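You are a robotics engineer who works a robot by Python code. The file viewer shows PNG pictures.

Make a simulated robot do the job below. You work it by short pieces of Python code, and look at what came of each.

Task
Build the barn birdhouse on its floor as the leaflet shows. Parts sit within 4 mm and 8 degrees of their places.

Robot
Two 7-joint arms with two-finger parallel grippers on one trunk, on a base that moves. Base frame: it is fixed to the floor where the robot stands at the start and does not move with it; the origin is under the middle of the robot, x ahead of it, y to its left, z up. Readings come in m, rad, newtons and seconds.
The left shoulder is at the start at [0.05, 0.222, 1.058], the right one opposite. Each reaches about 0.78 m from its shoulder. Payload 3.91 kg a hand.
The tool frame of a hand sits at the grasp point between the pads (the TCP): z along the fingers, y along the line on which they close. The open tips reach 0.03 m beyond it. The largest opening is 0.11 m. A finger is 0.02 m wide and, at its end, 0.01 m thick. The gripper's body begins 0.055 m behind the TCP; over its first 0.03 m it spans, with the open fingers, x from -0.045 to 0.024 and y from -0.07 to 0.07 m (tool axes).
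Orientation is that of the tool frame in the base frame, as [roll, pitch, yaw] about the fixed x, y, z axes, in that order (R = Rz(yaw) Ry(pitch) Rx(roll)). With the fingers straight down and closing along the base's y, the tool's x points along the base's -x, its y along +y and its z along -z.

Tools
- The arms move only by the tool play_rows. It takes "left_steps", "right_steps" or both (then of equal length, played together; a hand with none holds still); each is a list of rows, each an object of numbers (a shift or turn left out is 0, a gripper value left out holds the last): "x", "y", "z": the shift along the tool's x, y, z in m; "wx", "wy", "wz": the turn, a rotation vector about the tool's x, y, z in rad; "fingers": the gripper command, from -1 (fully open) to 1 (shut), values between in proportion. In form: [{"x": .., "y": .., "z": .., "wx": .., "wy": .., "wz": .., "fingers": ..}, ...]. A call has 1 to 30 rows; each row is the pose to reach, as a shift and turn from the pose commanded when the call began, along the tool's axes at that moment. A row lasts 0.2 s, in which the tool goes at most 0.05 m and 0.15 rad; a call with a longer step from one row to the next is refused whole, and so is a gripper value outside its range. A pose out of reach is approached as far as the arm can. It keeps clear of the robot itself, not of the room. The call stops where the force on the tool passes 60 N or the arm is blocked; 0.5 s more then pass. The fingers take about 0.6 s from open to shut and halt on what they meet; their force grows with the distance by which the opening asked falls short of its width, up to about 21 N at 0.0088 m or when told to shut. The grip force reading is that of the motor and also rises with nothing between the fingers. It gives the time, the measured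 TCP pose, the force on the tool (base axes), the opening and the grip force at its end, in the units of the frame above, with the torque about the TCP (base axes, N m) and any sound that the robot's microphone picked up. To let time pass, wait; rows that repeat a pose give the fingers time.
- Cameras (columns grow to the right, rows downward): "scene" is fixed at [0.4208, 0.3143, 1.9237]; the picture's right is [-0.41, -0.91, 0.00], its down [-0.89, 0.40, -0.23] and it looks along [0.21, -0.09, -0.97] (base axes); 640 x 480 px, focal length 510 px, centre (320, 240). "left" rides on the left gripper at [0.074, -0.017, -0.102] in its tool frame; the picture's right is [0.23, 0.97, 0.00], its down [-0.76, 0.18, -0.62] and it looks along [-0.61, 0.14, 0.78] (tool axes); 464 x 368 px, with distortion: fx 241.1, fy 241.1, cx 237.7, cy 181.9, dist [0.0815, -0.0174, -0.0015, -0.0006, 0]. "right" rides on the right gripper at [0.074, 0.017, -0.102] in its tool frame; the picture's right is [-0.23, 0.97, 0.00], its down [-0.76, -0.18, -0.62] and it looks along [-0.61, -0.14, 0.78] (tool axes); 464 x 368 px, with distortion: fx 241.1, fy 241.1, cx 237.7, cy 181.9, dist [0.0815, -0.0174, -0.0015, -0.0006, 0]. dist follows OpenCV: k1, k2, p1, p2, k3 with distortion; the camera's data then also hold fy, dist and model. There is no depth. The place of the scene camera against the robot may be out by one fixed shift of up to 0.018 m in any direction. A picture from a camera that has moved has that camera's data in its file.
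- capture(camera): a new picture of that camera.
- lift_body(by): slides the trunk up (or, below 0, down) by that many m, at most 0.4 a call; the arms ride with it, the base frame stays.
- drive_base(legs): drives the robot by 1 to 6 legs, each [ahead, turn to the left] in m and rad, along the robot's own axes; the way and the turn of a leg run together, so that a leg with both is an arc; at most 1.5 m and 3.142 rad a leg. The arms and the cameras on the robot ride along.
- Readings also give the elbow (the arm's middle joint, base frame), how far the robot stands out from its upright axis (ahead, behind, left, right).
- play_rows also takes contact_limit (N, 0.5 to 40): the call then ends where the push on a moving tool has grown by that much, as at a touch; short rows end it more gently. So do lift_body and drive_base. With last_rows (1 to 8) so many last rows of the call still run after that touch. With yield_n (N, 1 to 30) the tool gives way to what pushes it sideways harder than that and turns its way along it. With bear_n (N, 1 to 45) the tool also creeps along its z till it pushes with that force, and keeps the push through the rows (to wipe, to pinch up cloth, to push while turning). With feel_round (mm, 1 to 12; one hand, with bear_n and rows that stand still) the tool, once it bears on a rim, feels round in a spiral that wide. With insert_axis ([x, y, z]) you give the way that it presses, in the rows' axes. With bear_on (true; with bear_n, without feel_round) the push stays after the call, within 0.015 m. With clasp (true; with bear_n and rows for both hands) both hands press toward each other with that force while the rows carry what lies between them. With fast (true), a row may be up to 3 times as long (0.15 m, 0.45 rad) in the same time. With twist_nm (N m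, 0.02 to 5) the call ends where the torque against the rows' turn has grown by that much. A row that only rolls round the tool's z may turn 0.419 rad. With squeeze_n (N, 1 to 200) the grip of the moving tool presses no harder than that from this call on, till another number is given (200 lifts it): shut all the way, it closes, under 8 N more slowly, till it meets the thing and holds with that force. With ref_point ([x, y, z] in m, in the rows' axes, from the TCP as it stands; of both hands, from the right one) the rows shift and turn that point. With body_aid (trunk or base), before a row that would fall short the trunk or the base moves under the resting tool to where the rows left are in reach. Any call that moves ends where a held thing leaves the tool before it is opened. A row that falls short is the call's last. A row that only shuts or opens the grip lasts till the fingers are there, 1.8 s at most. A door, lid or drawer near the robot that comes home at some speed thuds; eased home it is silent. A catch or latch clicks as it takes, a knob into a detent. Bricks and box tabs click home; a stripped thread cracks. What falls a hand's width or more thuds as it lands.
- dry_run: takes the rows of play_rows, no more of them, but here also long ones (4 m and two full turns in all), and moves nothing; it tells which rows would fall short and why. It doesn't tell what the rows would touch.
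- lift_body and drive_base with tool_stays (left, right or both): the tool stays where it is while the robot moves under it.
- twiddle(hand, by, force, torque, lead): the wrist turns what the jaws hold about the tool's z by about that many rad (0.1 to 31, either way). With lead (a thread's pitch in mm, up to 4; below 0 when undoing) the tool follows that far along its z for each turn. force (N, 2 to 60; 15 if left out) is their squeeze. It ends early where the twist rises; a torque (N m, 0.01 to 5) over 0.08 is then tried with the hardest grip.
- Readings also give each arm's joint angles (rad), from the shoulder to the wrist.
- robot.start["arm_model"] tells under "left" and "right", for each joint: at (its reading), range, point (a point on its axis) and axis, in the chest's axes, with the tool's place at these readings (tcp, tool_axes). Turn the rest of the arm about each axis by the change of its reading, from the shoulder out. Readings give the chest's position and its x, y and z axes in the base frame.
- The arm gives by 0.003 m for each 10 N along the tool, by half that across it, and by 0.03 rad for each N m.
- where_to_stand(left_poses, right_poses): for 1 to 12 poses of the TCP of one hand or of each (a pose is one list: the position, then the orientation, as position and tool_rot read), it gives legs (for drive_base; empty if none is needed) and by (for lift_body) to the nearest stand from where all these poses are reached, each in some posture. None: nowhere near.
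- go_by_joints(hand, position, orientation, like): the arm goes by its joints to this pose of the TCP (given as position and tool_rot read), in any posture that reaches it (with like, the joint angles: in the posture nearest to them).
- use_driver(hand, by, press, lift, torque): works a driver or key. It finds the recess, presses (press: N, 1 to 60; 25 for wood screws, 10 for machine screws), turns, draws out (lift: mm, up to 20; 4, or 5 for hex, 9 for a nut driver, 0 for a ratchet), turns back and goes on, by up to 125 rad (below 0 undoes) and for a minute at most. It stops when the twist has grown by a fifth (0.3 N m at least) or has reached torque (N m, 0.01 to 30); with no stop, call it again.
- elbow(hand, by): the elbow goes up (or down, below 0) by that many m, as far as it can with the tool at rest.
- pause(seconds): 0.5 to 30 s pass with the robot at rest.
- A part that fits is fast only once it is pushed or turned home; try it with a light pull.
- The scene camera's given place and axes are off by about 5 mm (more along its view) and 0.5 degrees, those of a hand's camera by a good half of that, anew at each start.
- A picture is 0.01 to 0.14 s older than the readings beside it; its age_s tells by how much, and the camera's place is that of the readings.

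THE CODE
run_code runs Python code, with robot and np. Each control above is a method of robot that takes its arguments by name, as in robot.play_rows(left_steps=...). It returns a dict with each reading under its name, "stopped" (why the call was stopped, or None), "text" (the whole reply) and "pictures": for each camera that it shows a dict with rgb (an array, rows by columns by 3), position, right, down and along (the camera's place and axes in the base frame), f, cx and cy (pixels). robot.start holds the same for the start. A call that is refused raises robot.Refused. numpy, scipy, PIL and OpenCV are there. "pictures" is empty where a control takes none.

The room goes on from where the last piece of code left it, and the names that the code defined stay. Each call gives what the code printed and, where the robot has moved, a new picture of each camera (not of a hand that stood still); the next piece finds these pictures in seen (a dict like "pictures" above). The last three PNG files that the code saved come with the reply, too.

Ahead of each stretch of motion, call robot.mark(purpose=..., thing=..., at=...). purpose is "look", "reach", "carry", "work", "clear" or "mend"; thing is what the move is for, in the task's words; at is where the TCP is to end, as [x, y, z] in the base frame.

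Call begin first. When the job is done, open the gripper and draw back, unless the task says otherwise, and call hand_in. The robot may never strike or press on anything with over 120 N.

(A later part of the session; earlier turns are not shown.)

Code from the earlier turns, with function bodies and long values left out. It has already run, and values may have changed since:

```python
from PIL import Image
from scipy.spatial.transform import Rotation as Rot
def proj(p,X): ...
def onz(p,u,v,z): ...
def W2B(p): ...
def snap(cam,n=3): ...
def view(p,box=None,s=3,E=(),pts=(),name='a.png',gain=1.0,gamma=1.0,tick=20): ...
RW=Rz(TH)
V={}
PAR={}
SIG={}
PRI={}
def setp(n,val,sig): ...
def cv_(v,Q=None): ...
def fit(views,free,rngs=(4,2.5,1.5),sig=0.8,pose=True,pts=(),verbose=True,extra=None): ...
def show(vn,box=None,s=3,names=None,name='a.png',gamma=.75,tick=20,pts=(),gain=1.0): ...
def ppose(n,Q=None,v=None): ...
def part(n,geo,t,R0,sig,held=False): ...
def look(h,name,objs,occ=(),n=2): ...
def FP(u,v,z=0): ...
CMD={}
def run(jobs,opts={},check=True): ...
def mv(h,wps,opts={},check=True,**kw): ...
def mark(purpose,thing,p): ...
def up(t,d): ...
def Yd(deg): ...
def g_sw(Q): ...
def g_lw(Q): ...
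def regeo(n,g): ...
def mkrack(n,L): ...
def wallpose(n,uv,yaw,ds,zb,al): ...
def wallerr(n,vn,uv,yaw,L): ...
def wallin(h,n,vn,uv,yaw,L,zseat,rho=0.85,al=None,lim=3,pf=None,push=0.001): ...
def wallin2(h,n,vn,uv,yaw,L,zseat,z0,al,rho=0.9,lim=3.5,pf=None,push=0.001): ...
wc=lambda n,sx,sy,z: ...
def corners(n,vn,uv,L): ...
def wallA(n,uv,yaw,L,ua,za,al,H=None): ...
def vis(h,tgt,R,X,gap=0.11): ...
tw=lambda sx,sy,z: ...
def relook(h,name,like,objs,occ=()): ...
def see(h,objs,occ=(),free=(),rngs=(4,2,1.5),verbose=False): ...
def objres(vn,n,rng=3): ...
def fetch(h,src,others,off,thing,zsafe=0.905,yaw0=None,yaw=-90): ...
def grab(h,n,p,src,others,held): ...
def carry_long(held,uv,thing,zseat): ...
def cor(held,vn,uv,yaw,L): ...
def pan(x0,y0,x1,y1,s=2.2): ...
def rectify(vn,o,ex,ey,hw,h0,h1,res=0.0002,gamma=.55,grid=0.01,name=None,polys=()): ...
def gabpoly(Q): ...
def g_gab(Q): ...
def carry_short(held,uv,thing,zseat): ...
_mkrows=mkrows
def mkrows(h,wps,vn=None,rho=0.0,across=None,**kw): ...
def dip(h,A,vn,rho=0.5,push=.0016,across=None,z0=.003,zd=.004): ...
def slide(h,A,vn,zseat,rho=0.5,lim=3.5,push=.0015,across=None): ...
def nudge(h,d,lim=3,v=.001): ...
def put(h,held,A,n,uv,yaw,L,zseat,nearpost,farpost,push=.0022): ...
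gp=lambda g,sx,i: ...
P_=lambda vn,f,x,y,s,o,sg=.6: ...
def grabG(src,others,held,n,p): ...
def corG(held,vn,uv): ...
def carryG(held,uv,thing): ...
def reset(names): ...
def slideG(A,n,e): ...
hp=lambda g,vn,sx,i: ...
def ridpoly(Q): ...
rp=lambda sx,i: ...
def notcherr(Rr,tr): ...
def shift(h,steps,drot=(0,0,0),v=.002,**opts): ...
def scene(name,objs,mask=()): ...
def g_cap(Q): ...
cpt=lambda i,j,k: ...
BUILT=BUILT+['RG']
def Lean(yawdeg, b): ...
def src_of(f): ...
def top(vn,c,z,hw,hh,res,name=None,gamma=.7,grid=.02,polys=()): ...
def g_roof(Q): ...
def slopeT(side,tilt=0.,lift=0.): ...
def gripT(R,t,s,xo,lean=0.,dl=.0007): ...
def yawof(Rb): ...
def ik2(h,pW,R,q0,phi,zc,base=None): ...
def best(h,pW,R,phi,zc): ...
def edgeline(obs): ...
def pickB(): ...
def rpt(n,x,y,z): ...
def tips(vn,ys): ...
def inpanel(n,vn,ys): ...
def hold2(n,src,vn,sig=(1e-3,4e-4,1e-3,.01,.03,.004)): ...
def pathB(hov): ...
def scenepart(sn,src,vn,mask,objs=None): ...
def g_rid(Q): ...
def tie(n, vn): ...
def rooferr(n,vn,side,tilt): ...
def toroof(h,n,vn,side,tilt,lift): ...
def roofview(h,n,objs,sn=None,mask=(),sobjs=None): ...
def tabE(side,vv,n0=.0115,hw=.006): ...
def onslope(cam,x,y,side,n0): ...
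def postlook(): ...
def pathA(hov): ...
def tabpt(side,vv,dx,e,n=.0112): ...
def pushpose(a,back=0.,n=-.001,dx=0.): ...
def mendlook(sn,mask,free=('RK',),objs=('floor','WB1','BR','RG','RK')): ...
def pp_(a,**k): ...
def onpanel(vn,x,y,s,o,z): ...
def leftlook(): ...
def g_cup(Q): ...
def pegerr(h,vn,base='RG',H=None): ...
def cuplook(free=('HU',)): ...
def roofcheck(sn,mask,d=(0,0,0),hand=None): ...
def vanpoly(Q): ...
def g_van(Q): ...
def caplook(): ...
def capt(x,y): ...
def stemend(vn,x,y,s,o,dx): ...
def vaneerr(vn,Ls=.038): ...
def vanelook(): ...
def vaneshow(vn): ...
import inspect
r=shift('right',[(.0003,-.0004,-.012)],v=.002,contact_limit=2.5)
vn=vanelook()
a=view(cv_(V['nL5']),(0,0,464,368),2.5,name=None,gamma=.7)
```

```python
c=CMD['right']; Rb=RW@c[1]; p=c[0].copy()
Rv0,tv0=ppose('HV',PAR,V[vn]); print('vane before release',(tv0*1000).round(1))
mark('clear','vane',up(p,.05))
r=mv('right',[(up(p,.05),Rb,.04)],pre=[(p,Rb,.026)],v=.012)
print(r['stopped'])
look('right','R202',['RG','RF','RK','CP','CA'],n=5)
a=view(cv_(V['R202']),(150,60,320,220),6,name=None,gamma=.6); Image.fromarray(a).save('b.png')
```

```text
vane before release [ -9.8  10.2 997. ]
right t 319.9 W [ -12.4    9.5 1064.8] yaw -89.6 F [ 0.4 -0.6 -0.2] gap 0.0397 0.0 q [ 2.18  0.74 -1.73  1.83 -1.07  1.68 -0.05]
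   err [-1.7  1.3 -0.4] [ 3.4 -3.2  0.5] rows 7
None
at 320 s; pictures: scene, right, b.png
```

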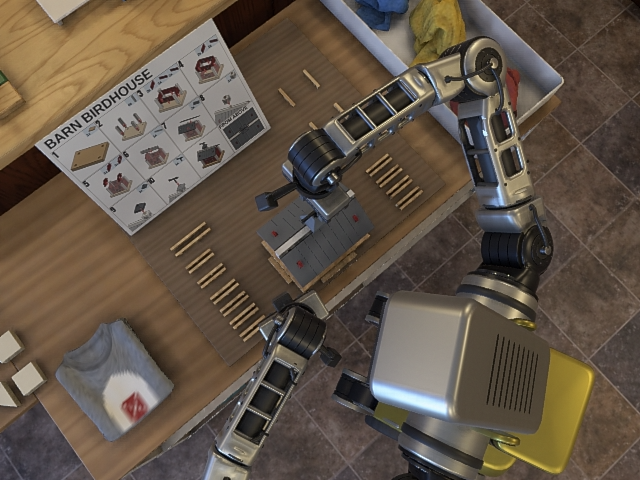

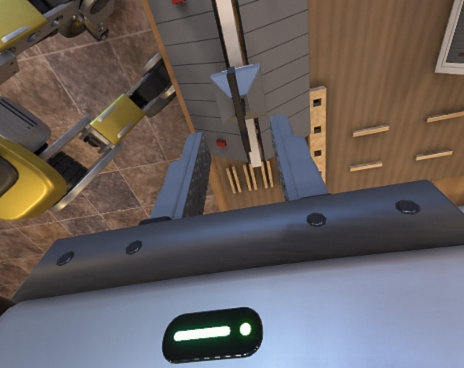

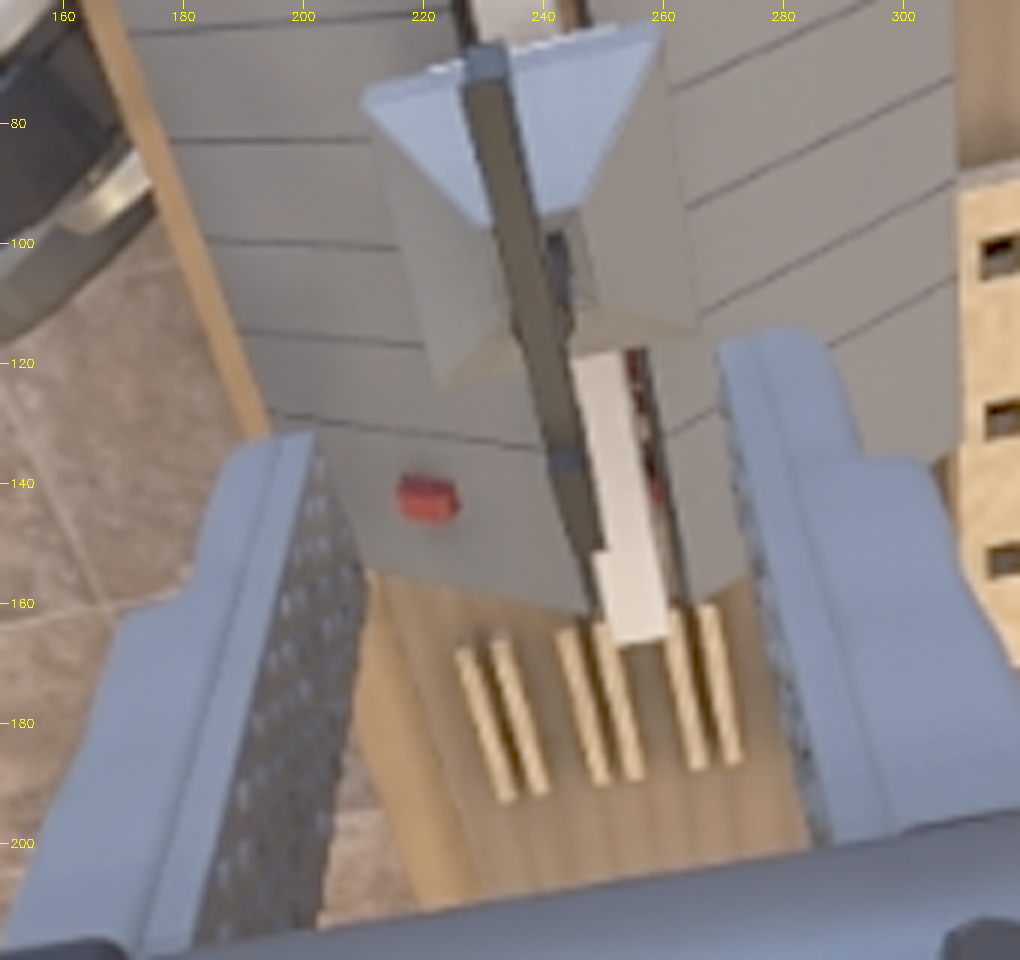

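```python
part('VA',g_van,tv0,Rv0,[.002,.002,.002,.04,.04,.08],False)
look('right','R203',['RG','RF','RK','CP','CA','VA'],n=5); setp('v_R203',[.0005,-.0005,-.0003,0,0,0],[.001,.001,.0007]+[.0015]*3)
fit(['R203'],['VA'],rngs=(4,3,2,1.5),verbose=2)
R_,t_=ppose('VA'); Rc,tc=ppose('CA')
print('vane',(t_*1000).round(1),'tilt deg',np.degrees(R_[:2,2]).round(1),'yaw',np.degrees(np.arctan2(R_[1,0],R_[0,0])).round(1),'above cap top',((t_[2]-tc[2]-PAR['cap_d'][3])*1000).round(1))
show('R203',(150,20,330,200),5,name='a.png',gamma=.6)
```

```text
{'R203': (433, 0.13)}
  VA [-10.1   9.7 996.7  -1.9 -19.8  -7.9] +- [ 0.2  0.4  1.  13.3 16.7  3.8]
  v_R203 [ 0.9  0.1 -0.5 -1.6  0.5  1. ] +- [0.1 0.2 0.3 1.1 0.8 1. ]
vane [-10.1   9.7 996.7] tilt deg [-1.2 -0.4] yaw -90.1 above cap top 24.2
at 320 s; pictures: a.png
```

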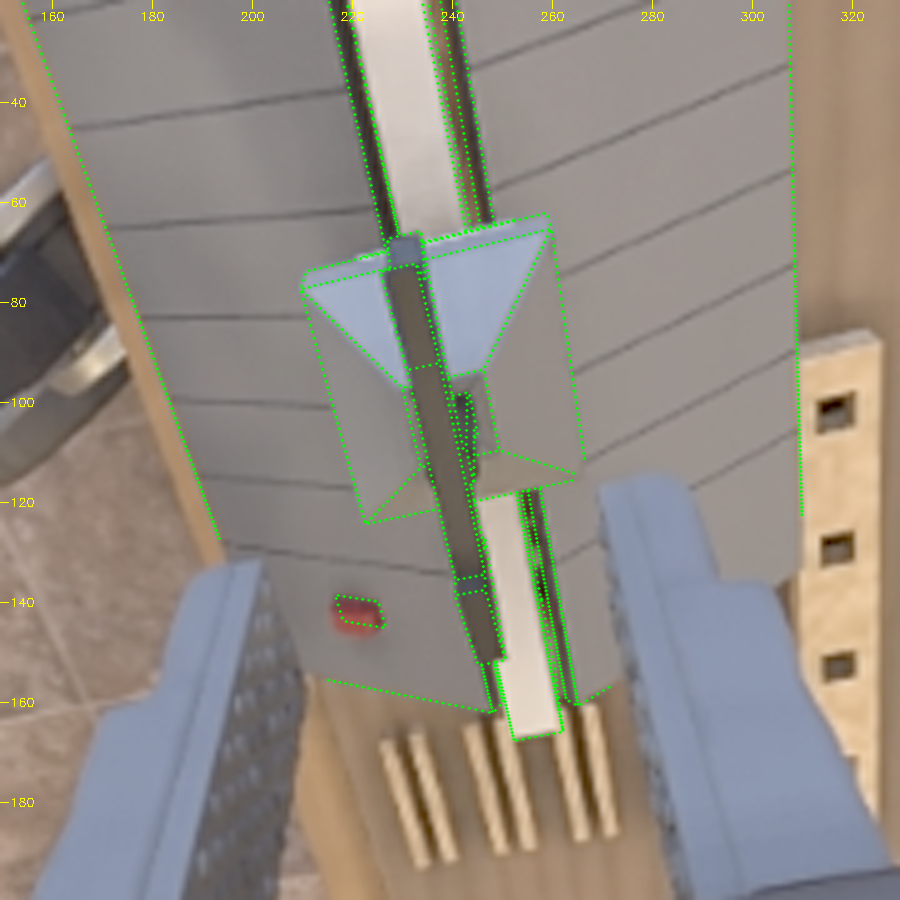

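```python
def predict(h,p,Rb):
    Rw=RW.T@Rb; s=-1 if h=='left' else 1
    c=p+Rw@[.074,s*.017,-.102]; ax=np.array([[-s*.23,.97,0],[-.76,-s*.18,-.62],[-.61,-s*.14,.78]])@Rw.T
    pts={'vaneTop':(-.01,.01,1.006),'capTop':(-.01,.01,.972),'flFL':FP(-.075,.095,0),'flFR':FP(-.075,-.095,0),'ridL':FP(0,.1,.14),'ridR':FP(0,-.1,.14)}
    out={}
    for k,q in pts.items():
        d=ax@(np.array(q)-c); out[k]=(int(237.7+241*d[0]/d[2]),int(181.9+241*d[1]/d[2]))
    return c.round(3),out
for p,R_ in [((-.17,.17,1.05),Lean(-25,25)),((-.16,.17,1.06),Lean(-20,22)),((-.15,.16,1.07),Lean(-20,20)),((-.15,.16,1.05),Lean(-25,25))]:
    print('L',p,predict('left',np.array(p),R_))
for p,R_ in [((-.12,-.12,1.08),Lean(0,15)),((-.12,-.12,1.08),Lean(15,18)),((-.11,-.13,1.08),Lean(25,18)),((-.12,-.10,1.09),Lean(0,18))]:
    print('R',p,predict('right',np.array(p),R_))
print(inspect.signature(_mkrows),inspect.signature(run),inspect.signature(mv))
```

```text
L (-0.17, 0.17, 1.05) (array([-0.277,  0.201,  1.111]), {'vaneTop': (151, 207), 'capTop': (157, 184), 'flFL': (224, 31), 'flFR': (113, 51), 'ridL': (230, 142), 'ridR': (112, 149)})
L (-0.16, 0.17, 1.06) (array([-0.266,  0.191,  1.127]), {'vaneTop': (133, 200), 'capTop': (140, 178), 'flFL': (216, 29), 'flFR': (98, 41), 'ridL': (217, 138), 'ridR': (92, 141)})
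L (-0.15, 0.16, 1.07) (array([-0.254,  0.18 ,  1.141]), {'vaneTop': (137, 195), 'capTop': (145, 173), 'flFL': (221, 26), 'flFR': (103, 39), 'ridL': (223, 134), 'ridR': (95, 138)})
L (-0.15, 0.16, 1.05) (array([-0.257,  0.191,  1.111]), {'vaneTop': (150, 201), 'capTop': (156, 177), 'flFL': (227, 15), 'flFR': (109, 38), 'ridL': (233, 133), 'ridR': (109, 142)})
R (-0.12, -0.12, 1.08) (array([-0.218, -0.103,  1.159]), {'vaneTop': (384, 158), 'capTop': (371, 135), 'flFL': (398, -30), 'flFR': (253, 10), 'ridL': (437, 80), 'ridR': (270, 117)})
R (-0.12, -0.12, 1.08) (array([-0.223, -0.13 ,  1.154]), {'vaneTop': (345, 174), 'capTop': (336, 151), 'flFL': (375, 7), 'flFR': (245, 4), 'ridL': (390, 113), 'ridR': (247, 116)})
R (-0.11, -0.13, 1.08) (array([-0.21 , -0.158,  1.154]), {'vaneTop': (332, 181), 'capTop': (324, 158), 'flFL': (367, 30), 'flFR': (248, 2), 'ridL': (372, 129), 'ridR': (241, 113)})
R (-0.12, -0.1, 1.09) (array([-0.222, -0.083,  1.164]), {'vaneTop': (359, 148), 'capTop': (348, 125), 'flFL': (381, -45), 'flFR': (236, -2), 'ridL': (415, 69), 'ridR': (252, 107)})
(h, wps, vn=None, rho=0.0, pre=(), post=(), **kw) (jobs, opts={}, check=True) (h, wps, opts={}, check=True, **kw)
at 320 s; pictures: none, as the robot has not moved
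```

```python
pL=np.array([-.155,.165,1.07]); RL=Lean(-28,26); print(predict('left',pL,RL))
pR=np.array([-.03,-.17,1.10]); RR=RW@CMD['right'][1]
mark('clear','barn birdhouse',pR)
jobs={'right':mkrows('right',[(np.array([-.012,-.01,1.09]),RR,.07),(pR,RR,.11)],v=.03),'left':mkrows('left',[(pL,RL,.11)],v=.02)}
r=run(jobs); print(r['stopped'])
```

```text
(array([-0.261,  0.202,  1.129]), {'vaneTop': (161, 188), 'capTop': (167, 166), 'flFL': (230, 9), 'flFR': (120, 38), 'ridL': (238, 122), 'ridR': (123, 135)})
right t 321.9 W [ -32.3 -169.3 1100.3] yaw -89.6 F [-0.6 -0.2 -0.6] gap 0.1102 0.1 q [ 2.4   1.27 -1.7   2.04 -1.01  2.01 -0.26]
left t 321.9 W [-158.1  164.6 1068.1] yaw -27.8 F [-0.5 -0.2 -0.4] gap 0.11 0.0 q [ 1.84  0.64 -1.19  2.21  1.77 -1.52  0.74]
   err [-2.3  0.7  0.3] [ 3.4 -0.2  0.5] rows 8
   err [-3.1 -0.4 -1.9] [-0.7 -2.1  3.3] rows 8
None
at 322 s; pictures: scene, right, left
```

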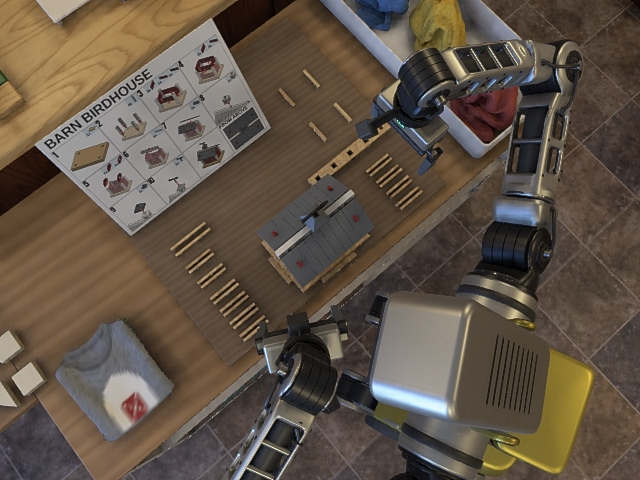

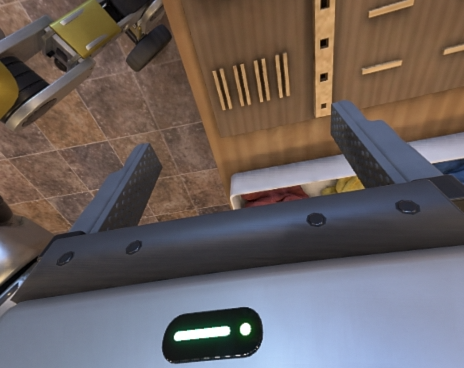

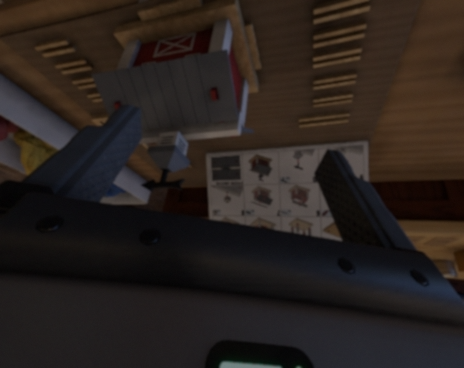

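```python
if 'VA' not in BUILT: BUILT.append('VA')
objs=['floor','FL','FR','BL','WF1','WF2','WL1','WL2','GL','RG','RF','RK','CP','CA','VA']
look('left','L204',objs,n=8); setp('v_L204',[0,0,0,0,0,0],[.002,.002,.002]+[.003]*3)
scene('S31',['floor','RG','RF','RK','CP','CA','VA'],[]); V['S31']['occ']=['GL','GR']
fit(['L204','S31'],[],rngs=(4,2.5,1.5),verbose=2)
show('L204',(85,0,285,205),5,name='a.png',gamma=.5)
a=view(cv_(V['L204']),(85,0,285,205),5,name=None,gamma=.5); Image.fromarray(a[::-1,::-1].copy()).save('b.png')
show('S31',(245,165,385,305),7,name='c.png',gamma=.7)
```

```text
{'L204': (531, 0.42), 'S31': (295, 0.2)}
  v_L204 [ 1.   0.5 -0.8 -0.4  3.5 -5.7] +- [0.5 0.4 0.3 1.2 1.4 1.3]
at 322 s; pictures: a.png, b.png, c.png
```

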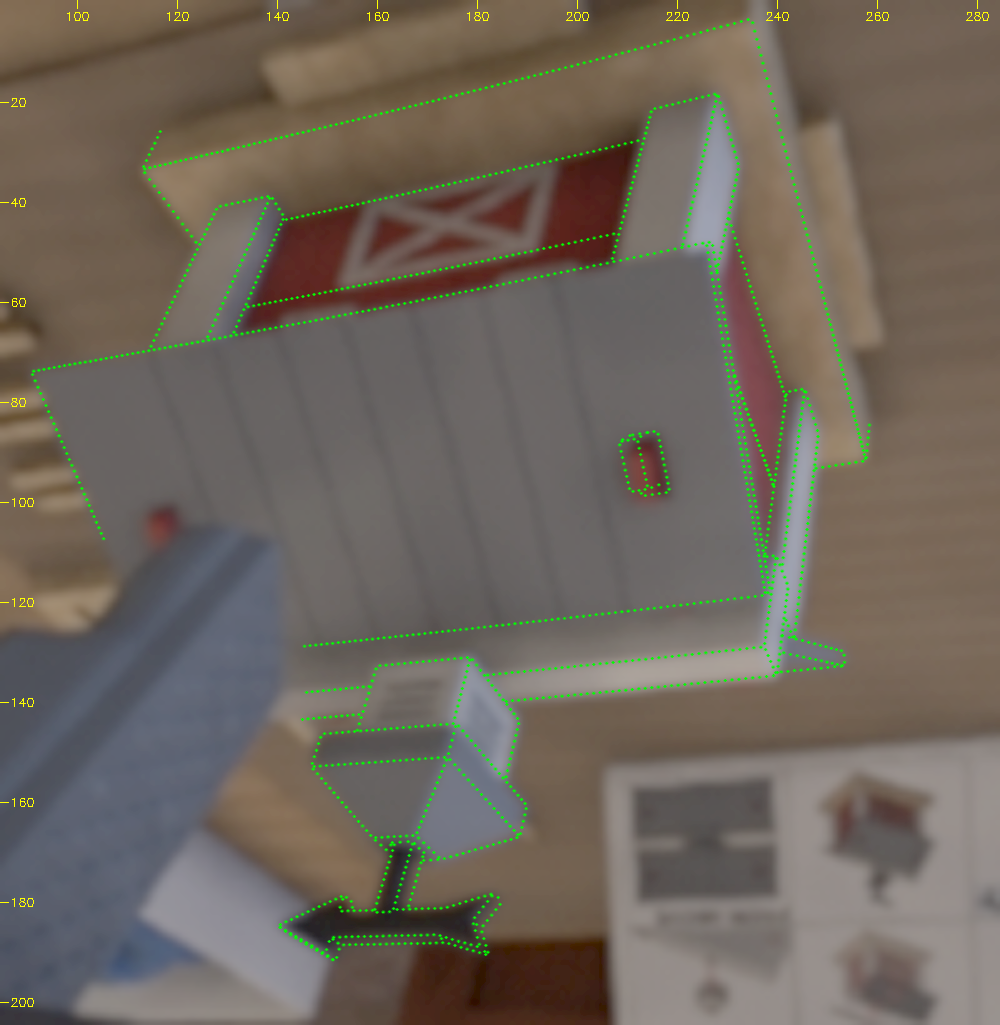

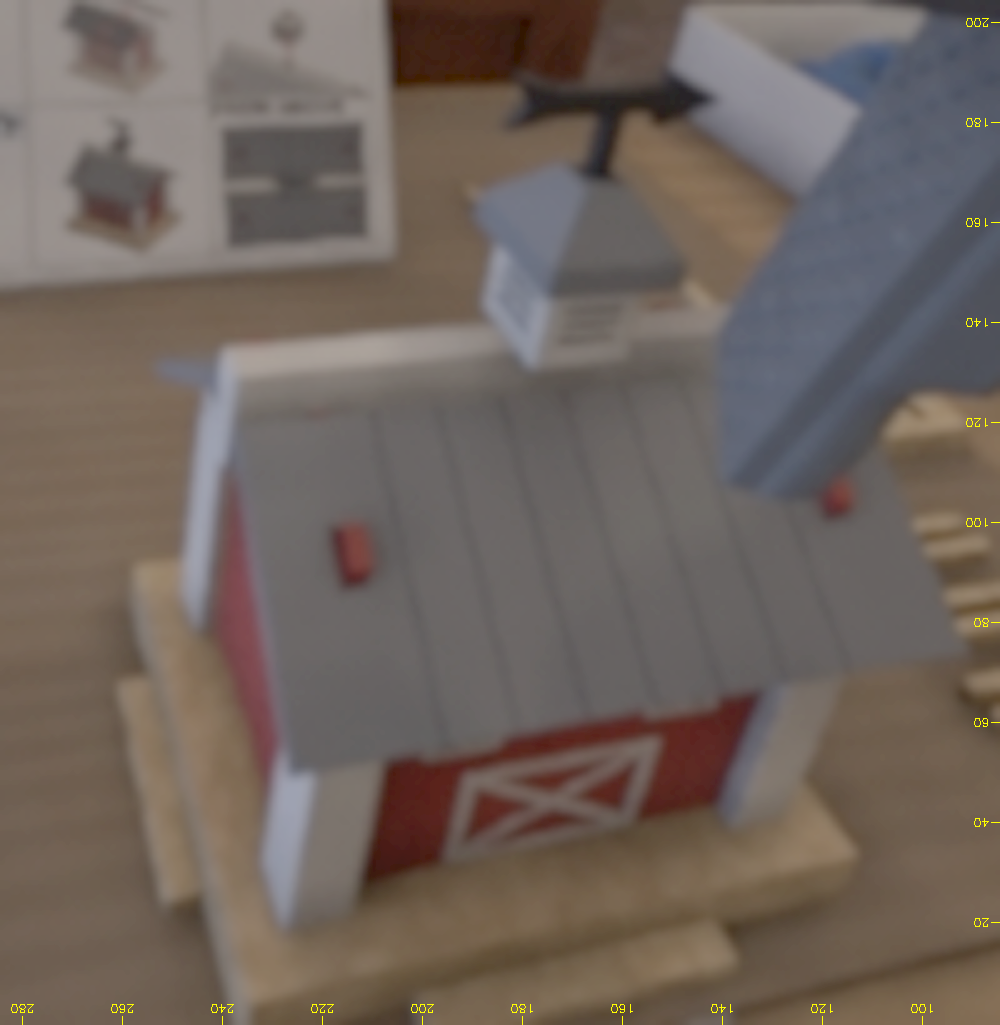

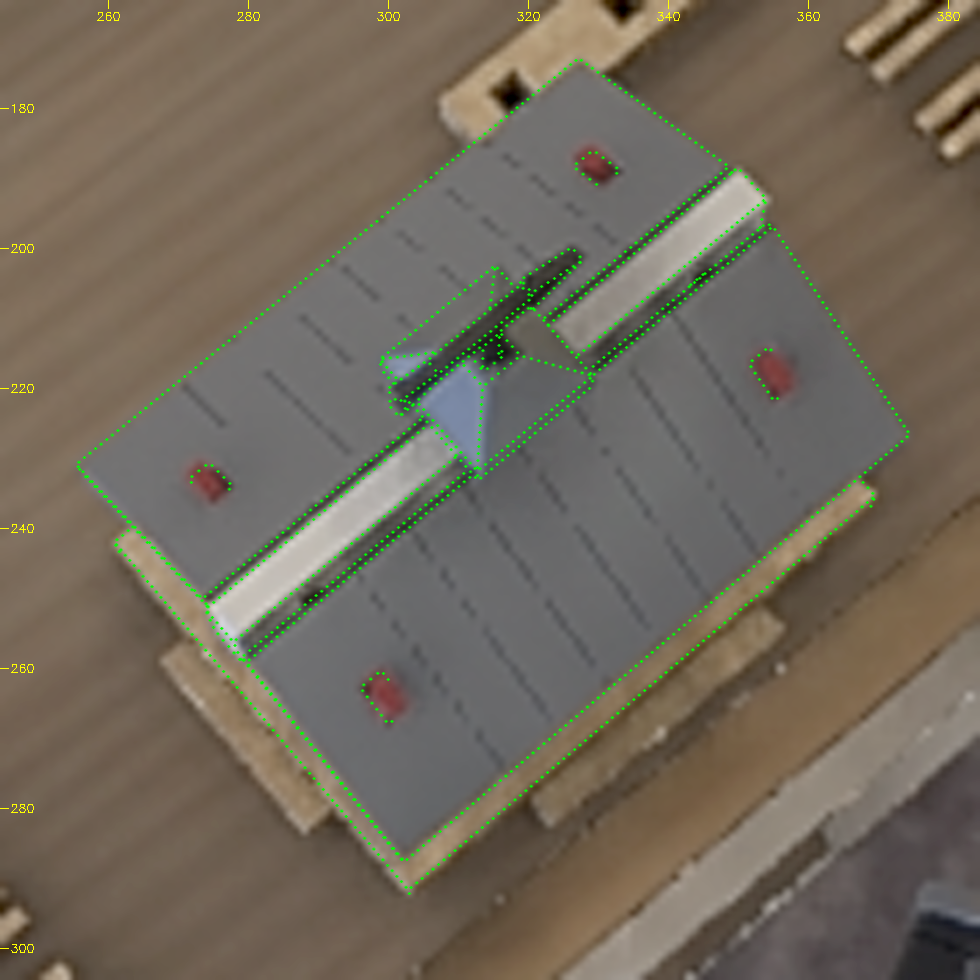

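```python
for k in('RG','RF','RK','CP','CA','VA'):
    PRI[k]=PAR[k].copy()
for k in('RG','RF','RK'): SIG[k][:]=[.002,.002,.0005,.003,.006,.015]
for k in('CP','CA'): SIG[k][:]=[.002,.002,.001,.01,.01,.03]
SIG['VA'][:]=[.002,.002,.002,.04,.04,.08]
fit(['L204','S31','R203'],['RG','RF','RK','CP','CA','VA'],rngs=(2.5,2,1.5),verbose=2)
for k,s_ in(('RF',-1),('RK',1)):
    R,t=ppose(k); R0,t0=slopeT(s_); print(k,'off',((t-t0)*1000).round(1),'deg',np.degrees(Rot.from_matrix(R@R0.T).as_rotvec()).round(1))
for k in('RG','CP','CA','VA'):
    R,t=ppose(k); print(k,'off uv',((t-FP(0,0,0))*1000).round(1),'tilt',np.degrees(R[:2,2]).round(1),'yaw',np.degrees(np.arctan2(R[1,0],R[0,0])).round(1))
for k in BUILT[1:15]:
    R,t=ppose(k); print(k,((t-FP(0,0,0))*1000).round(1),'tilt',np.degrees(R[:2,2]).round(1))
s=snap('scene',8); print(type(s))
a=view(s,(30,10,280,240),4.5,name=None,gamma=.9); Image.fromarray(a).save('a.png')
```

```text
{'L204': (533, 0.37), 'S31': (308, 0.15), 'R203': (421, 0.1)}
  RG [-10.4   8.8 887.6   1.   -3.5  -1.5] +- [0.3 0.4 0.3 2.6 5.9 2.1]
  RF [-48.4   8.6 880.5  -1.7   4.6  -1. ] +- [0.2 0.2 0.3 2.2 2.8 1.9]
  RK [ 28.2   7.  881.4   0.3  -1.    1. ] +- [0.2 0.2 0.4 2.8 3.6 2.8]
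  CP [ -9.9   8.3 918.7   1.5  -4.2  26.4] +- [ 0.5  0.4  0.5  9.6  9.7 14.3]
  CA [-10.5   8.6 946.8   7.1  -1.3  -3.3] +- [0.2 0.2 0.3 5.9 6.6 4.1]
  VA [-10.5   8.9 996.6   4.4 -36.3  -9.3] +- [ 0.2  0.3  0.4  7.8 11.6  3.7]
  v_L204 [ 0.4 -0.1 -0.8  1.9  1.4 -6.5] +- [0.6 0.4 0.5 1.3 1.6 1.3]
  v_R203 [ 0.5 -0.9 -0.4  0.2 -0.4  0.2] +- [0.3 0.3 0.4 1.3 1.3 1.3]
RF off [-1.6  0.  -1.3] deg [-0.1  0.4 -0.1]
RK off [ 1.3 -1.7 -0.5] deg [ 0.  -0.1  0.1]
RG off uv [ -0.4   0.2 121.3] tilt [-0.2 -0.1] yaw -0.0
CP off uv [  0.1  -0.3 152.4] tilt [-0.2 -0.1] yaw 1.6
CA off uv [ -0.6  -0.1 180.5] tilt [-0.1 -0.4] yaw -0.1
VA off uv [ -0.5   0.2 230.3] tilt [-2.1 -0.7] yaw -90.1
WL1 [-0.1 75.  42. ] tilt [0. 0.]
WR1 [  0.1 -75.   42. ] tilt [0. 0.]
WF1 [-50.   -0.1  42. ] tilt [0. 0.]
WB1 [50.   0.1 42. ] tilt [0. 0.]
WF2 [-50.9   0.9  83.3] tilt [-0.3 -0.3]
WB2 [50.5  0.5 84. ] tilt [-2.7 -0.2]
FL [-52.   73.9  94.8] tilt [-1.5 -0.8]
BL [49.8 75.2 94.9] tilt [ 0.2 -0. ]
FR [-51.5 -75.6  94.9] tilt [-0.9 -0.7]
BR [ 49.9 -76.1  95.2] tilt [-0.6 -0.9]
WL2 [-0.1 75.  84. ] tilt [0. 0.]
WR2 [  0.1 -75.2  83.9] tilt [-0.  -1.2]
GR [ -3.7 -75.8  84.4] tilt [0.1 0.5]
GL [-3.7 74.4 84.1] tilt [-0.2  0.5]
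<class 'dict'>
at 322 s; pictures: a.png
```

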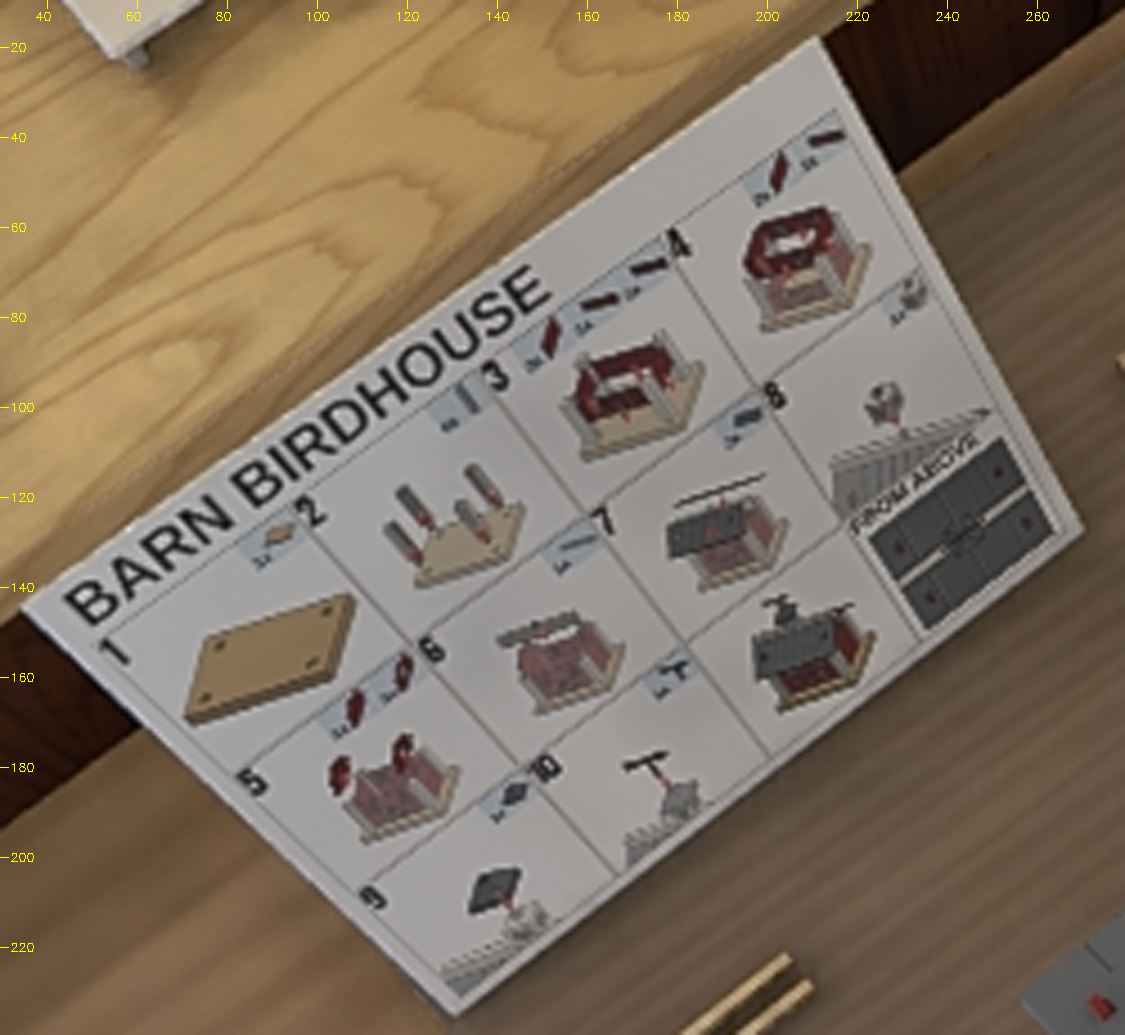

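```python
for k in('GL','GR'):
    PRI[k]=PAR[k].copy(); SIG[k][:]=[.003,.0005,.0005,.01,.003,.003]
for k in('FL','FR','BL'):
    PRI[k]=PAR[k].copy()
look('left','L205',objs+['GR'],n=8); setp('v_L205',PAR['v_L204'].copy(),[.001]*3+[.002]*3)
scene('S32',['floor','RG','RF','RK','CP','CA','VA','GL','GR'],[])
fit(['L205','S32'],['GL','GR'],rngs=(3,2,1.5),verbose=2)
for k in ('GL','GR'): print(k,((ppose(k)[1]-FP(0,0,0))*1000).round(1))
a0=robot.start['pictures']['scene']['rgb']; a1=robot.capture(camera='scene')['pictures']['scene']['rgb']
Image.fromarray(np.hstack([a0,a1])).resize((1920,720),Image.LANCZOS).save('a.png')
Image.fromarray(((a0.astype(float)+a1)/2).astype(np.uint8)).resize((1280,960),Image.LANCZOS).save('b.png')
```

```text
{'L205': (525, 0.36), 'S32': (284, 0.15)}
  GL [-12.1  83.2 850.3 -12.8  -2.8   9.9] +- [2.4 0.4 0.5 9.2 3.  3. ]
  GR [-13.6 -67.2 850.7  -8.9   2.    4. ] +- [ 3.   0.5  0.5 10.   3.   3. ]
  v_L205 [ 0.8 -0.  -0.9  1.8  1.7 -7.9] +- [0.4 0.3 0.3 1.  1.1 1.1]
GL [-2.2 74.6 84. ]
GR [ -3.7 -75.8  84.4]
at 322 s; pictures: a.png, b.png
```

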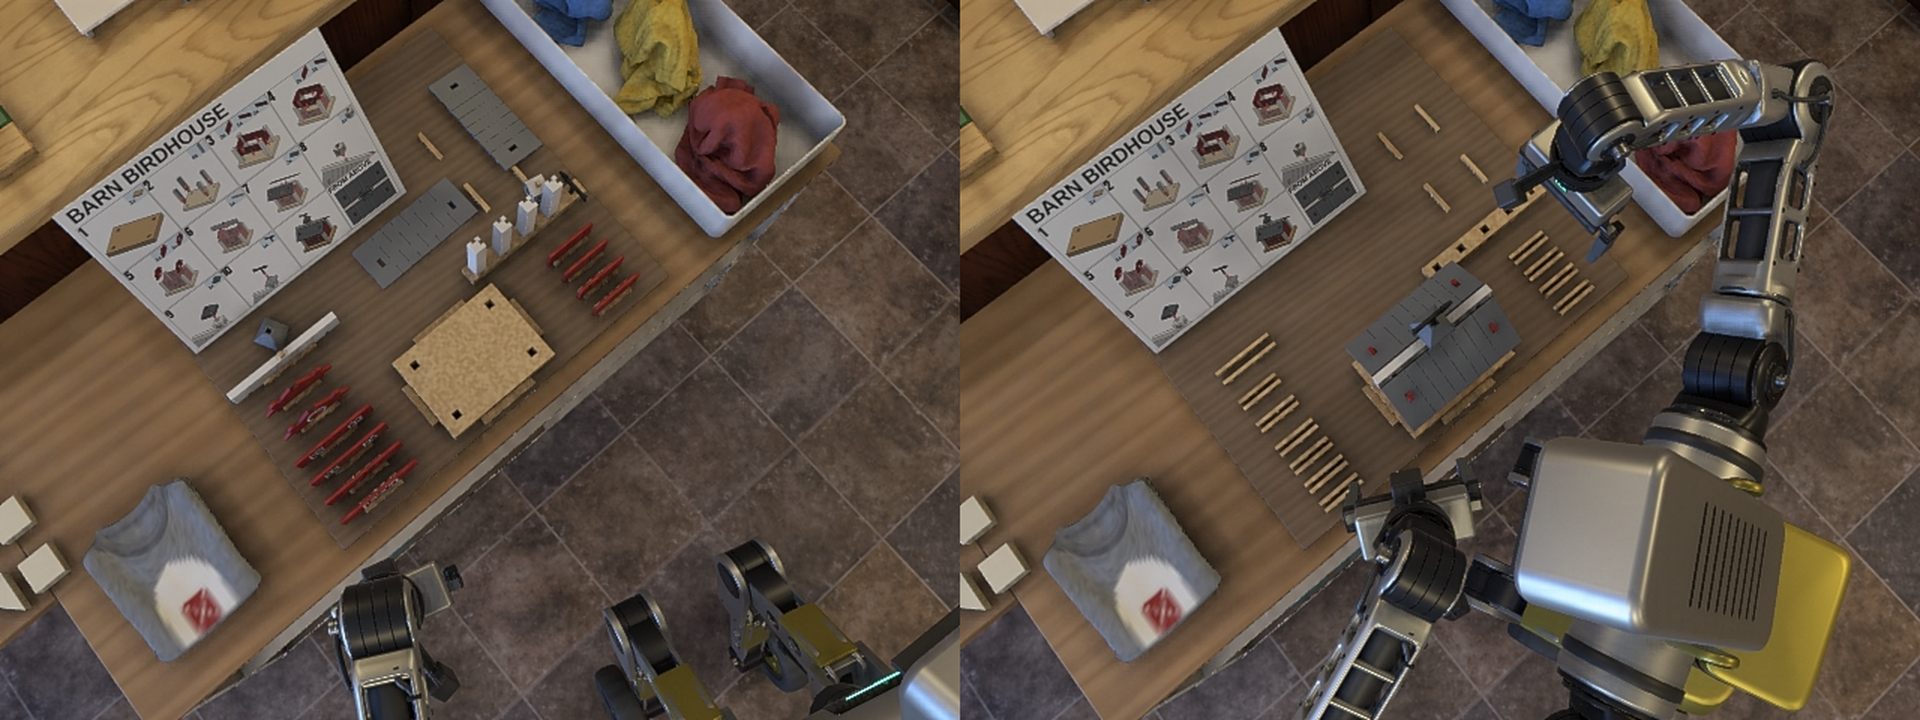

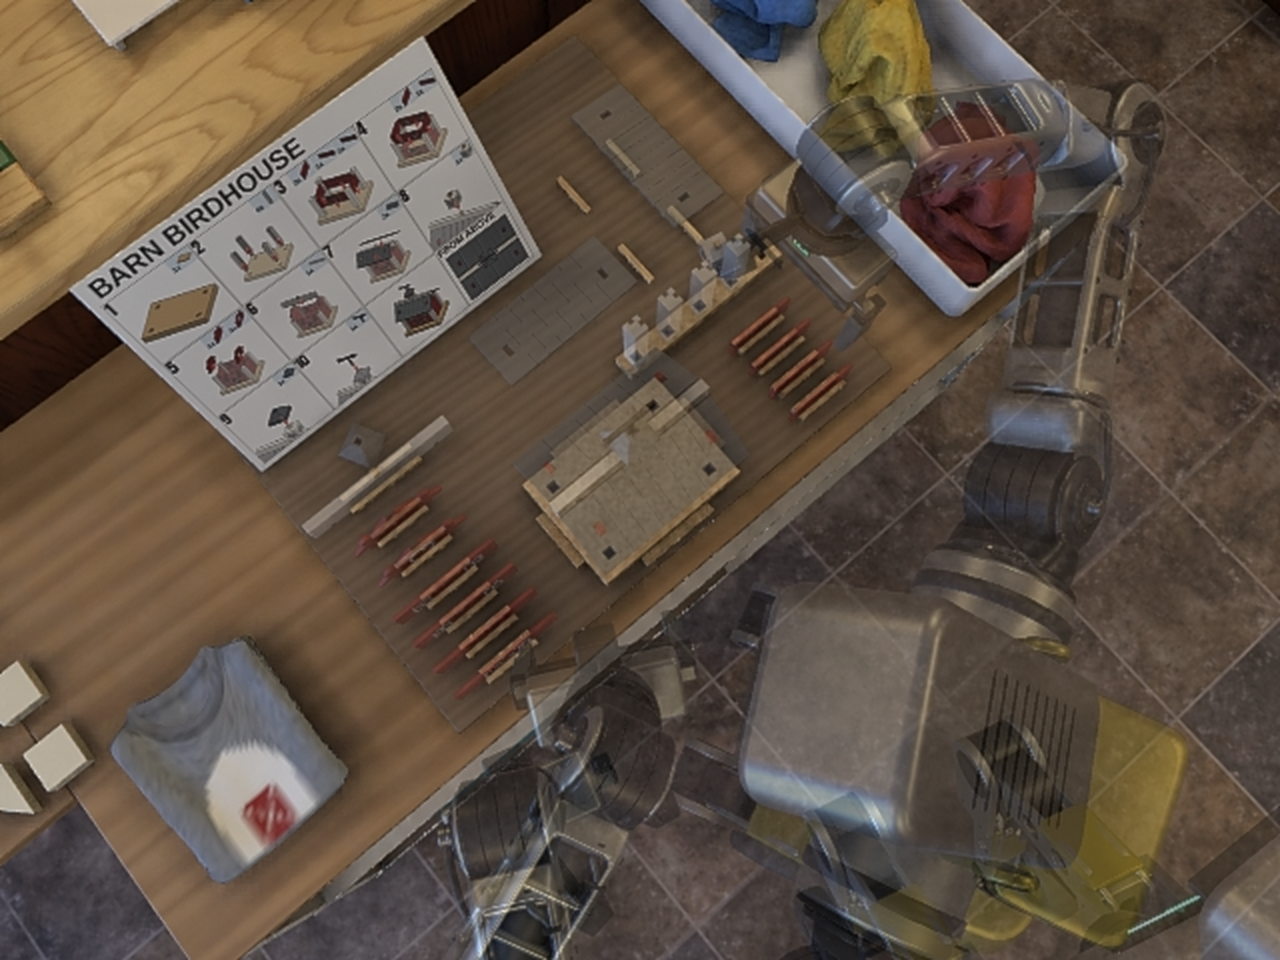

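```python
print({k:np.round(np.array(PAR[k])*1000,1) for k in PAR if k.startswith('gab')})
print(np.round(np.array(gabpoly(PAR))*1000,1))
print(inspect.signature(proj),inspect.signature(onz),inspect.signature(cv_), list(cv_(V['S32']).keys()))
```

```text
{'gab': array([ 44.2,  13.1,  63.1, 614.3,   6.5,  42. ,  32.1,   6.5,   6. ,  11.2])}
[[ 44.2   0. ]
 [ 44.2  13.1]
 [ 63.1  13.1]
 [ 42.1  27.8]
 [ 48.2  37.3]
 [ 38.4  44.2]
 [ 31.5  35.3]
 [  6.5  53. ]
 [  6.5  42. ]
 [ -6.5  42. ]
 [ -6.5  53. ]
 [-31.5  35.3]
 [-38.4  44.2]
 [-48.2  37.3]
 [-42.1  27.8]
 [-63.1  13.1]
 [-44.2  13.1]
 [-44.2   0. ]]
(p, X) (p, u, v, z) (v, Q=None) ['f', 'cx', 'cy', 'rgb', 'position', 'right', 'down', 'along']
at 322 s; pictures: none, as the robot has not moved
```

```python
import cv2
print({k:np.round(np.array(PAR[k])*1000,1) for k in PAR if k.startswith('roof')})
cam=cv_(V['S32']); im=cam['rgb'].astype(float); red=im[...,0]-(im[...,1]+im[...,2])/2
a,h,w,al,nb,nz,tc,tb,tt,thh=PAR['gab']; e=np.array([-np.cos(al),np.sin(al)]); n_=np.array([np.sin(al),np.cos(al)]); T=np.array([w,h])
def tabpix(su,sv,du=0,dv=0,n0=.005):
    P_3=[]
    for nn in(n0,thh):
        for ee in(-tt,tt):
            q=T+e*(tc+ee)+n_*nn
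            for y in(-.0025,.0025): P_3.append(FP(su*q[0]+du,sv*.075+y+dv,.084+q[1]))
    U=np.array([np.ravel(proj(cam,W2B(X) if np.linalg.norm(cam['position'][:2]-[.42,.31])<.05 else X))[:2] for X in P_3],np.float32)
    M=cv2.moments(cv2.convexHull(U*100)); return np.array([M['m10'],M['m01']])/M['m00']/100
for sv,nm in((1,'GL'),(-1,'GR')):
    for su in(-1,1):
        u0=tabpix(su,sv); x0,y0=np.round(u0).astype(int); W_=red[y0-7:y0+8,x0-7:x0+8]; W_=np.clip(W_-np.median(W_)-3,0,None)
        yy,xx=np.mgrid[y0-7:y0+8,x0-7:x0+8]; m=np.array([(W_*xx).sum(),(W_*yy).sum()])/W_.sum()
        J=np.stack([tabpix(su,sv,.001,0)-u0,tabpix(su,sv,0,.001)-u0],1)
        print(nm,su,'pred',u0.round(2),'seen',m.round(2),'du,dv mm',np.linalg.solve(J,m-u0).round(1),' (+0.5 px conv.)',np.linalg.solve(J,m+.5-u0).round(1))
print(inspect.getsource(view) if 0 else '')
```

```text
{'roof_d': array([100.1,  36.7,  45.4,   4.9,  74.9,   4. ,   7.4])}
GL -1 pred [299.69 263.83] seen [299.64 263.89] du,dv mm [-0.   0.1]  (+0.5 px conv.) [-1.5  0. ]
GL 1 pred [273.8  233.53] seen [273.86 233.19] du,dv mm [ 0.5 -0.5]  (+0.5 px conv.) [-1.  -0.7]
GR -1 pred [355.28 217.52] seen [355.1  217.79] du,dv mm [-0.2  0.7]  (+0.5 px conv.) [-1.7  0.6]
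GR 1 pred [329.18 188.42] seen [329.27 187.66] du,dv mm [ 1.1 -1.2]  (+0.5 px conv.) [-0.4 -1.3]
at 322 s; pictures: none, as the robot has not moved
```

Request:
hand_in()

```text
Handed in.
```

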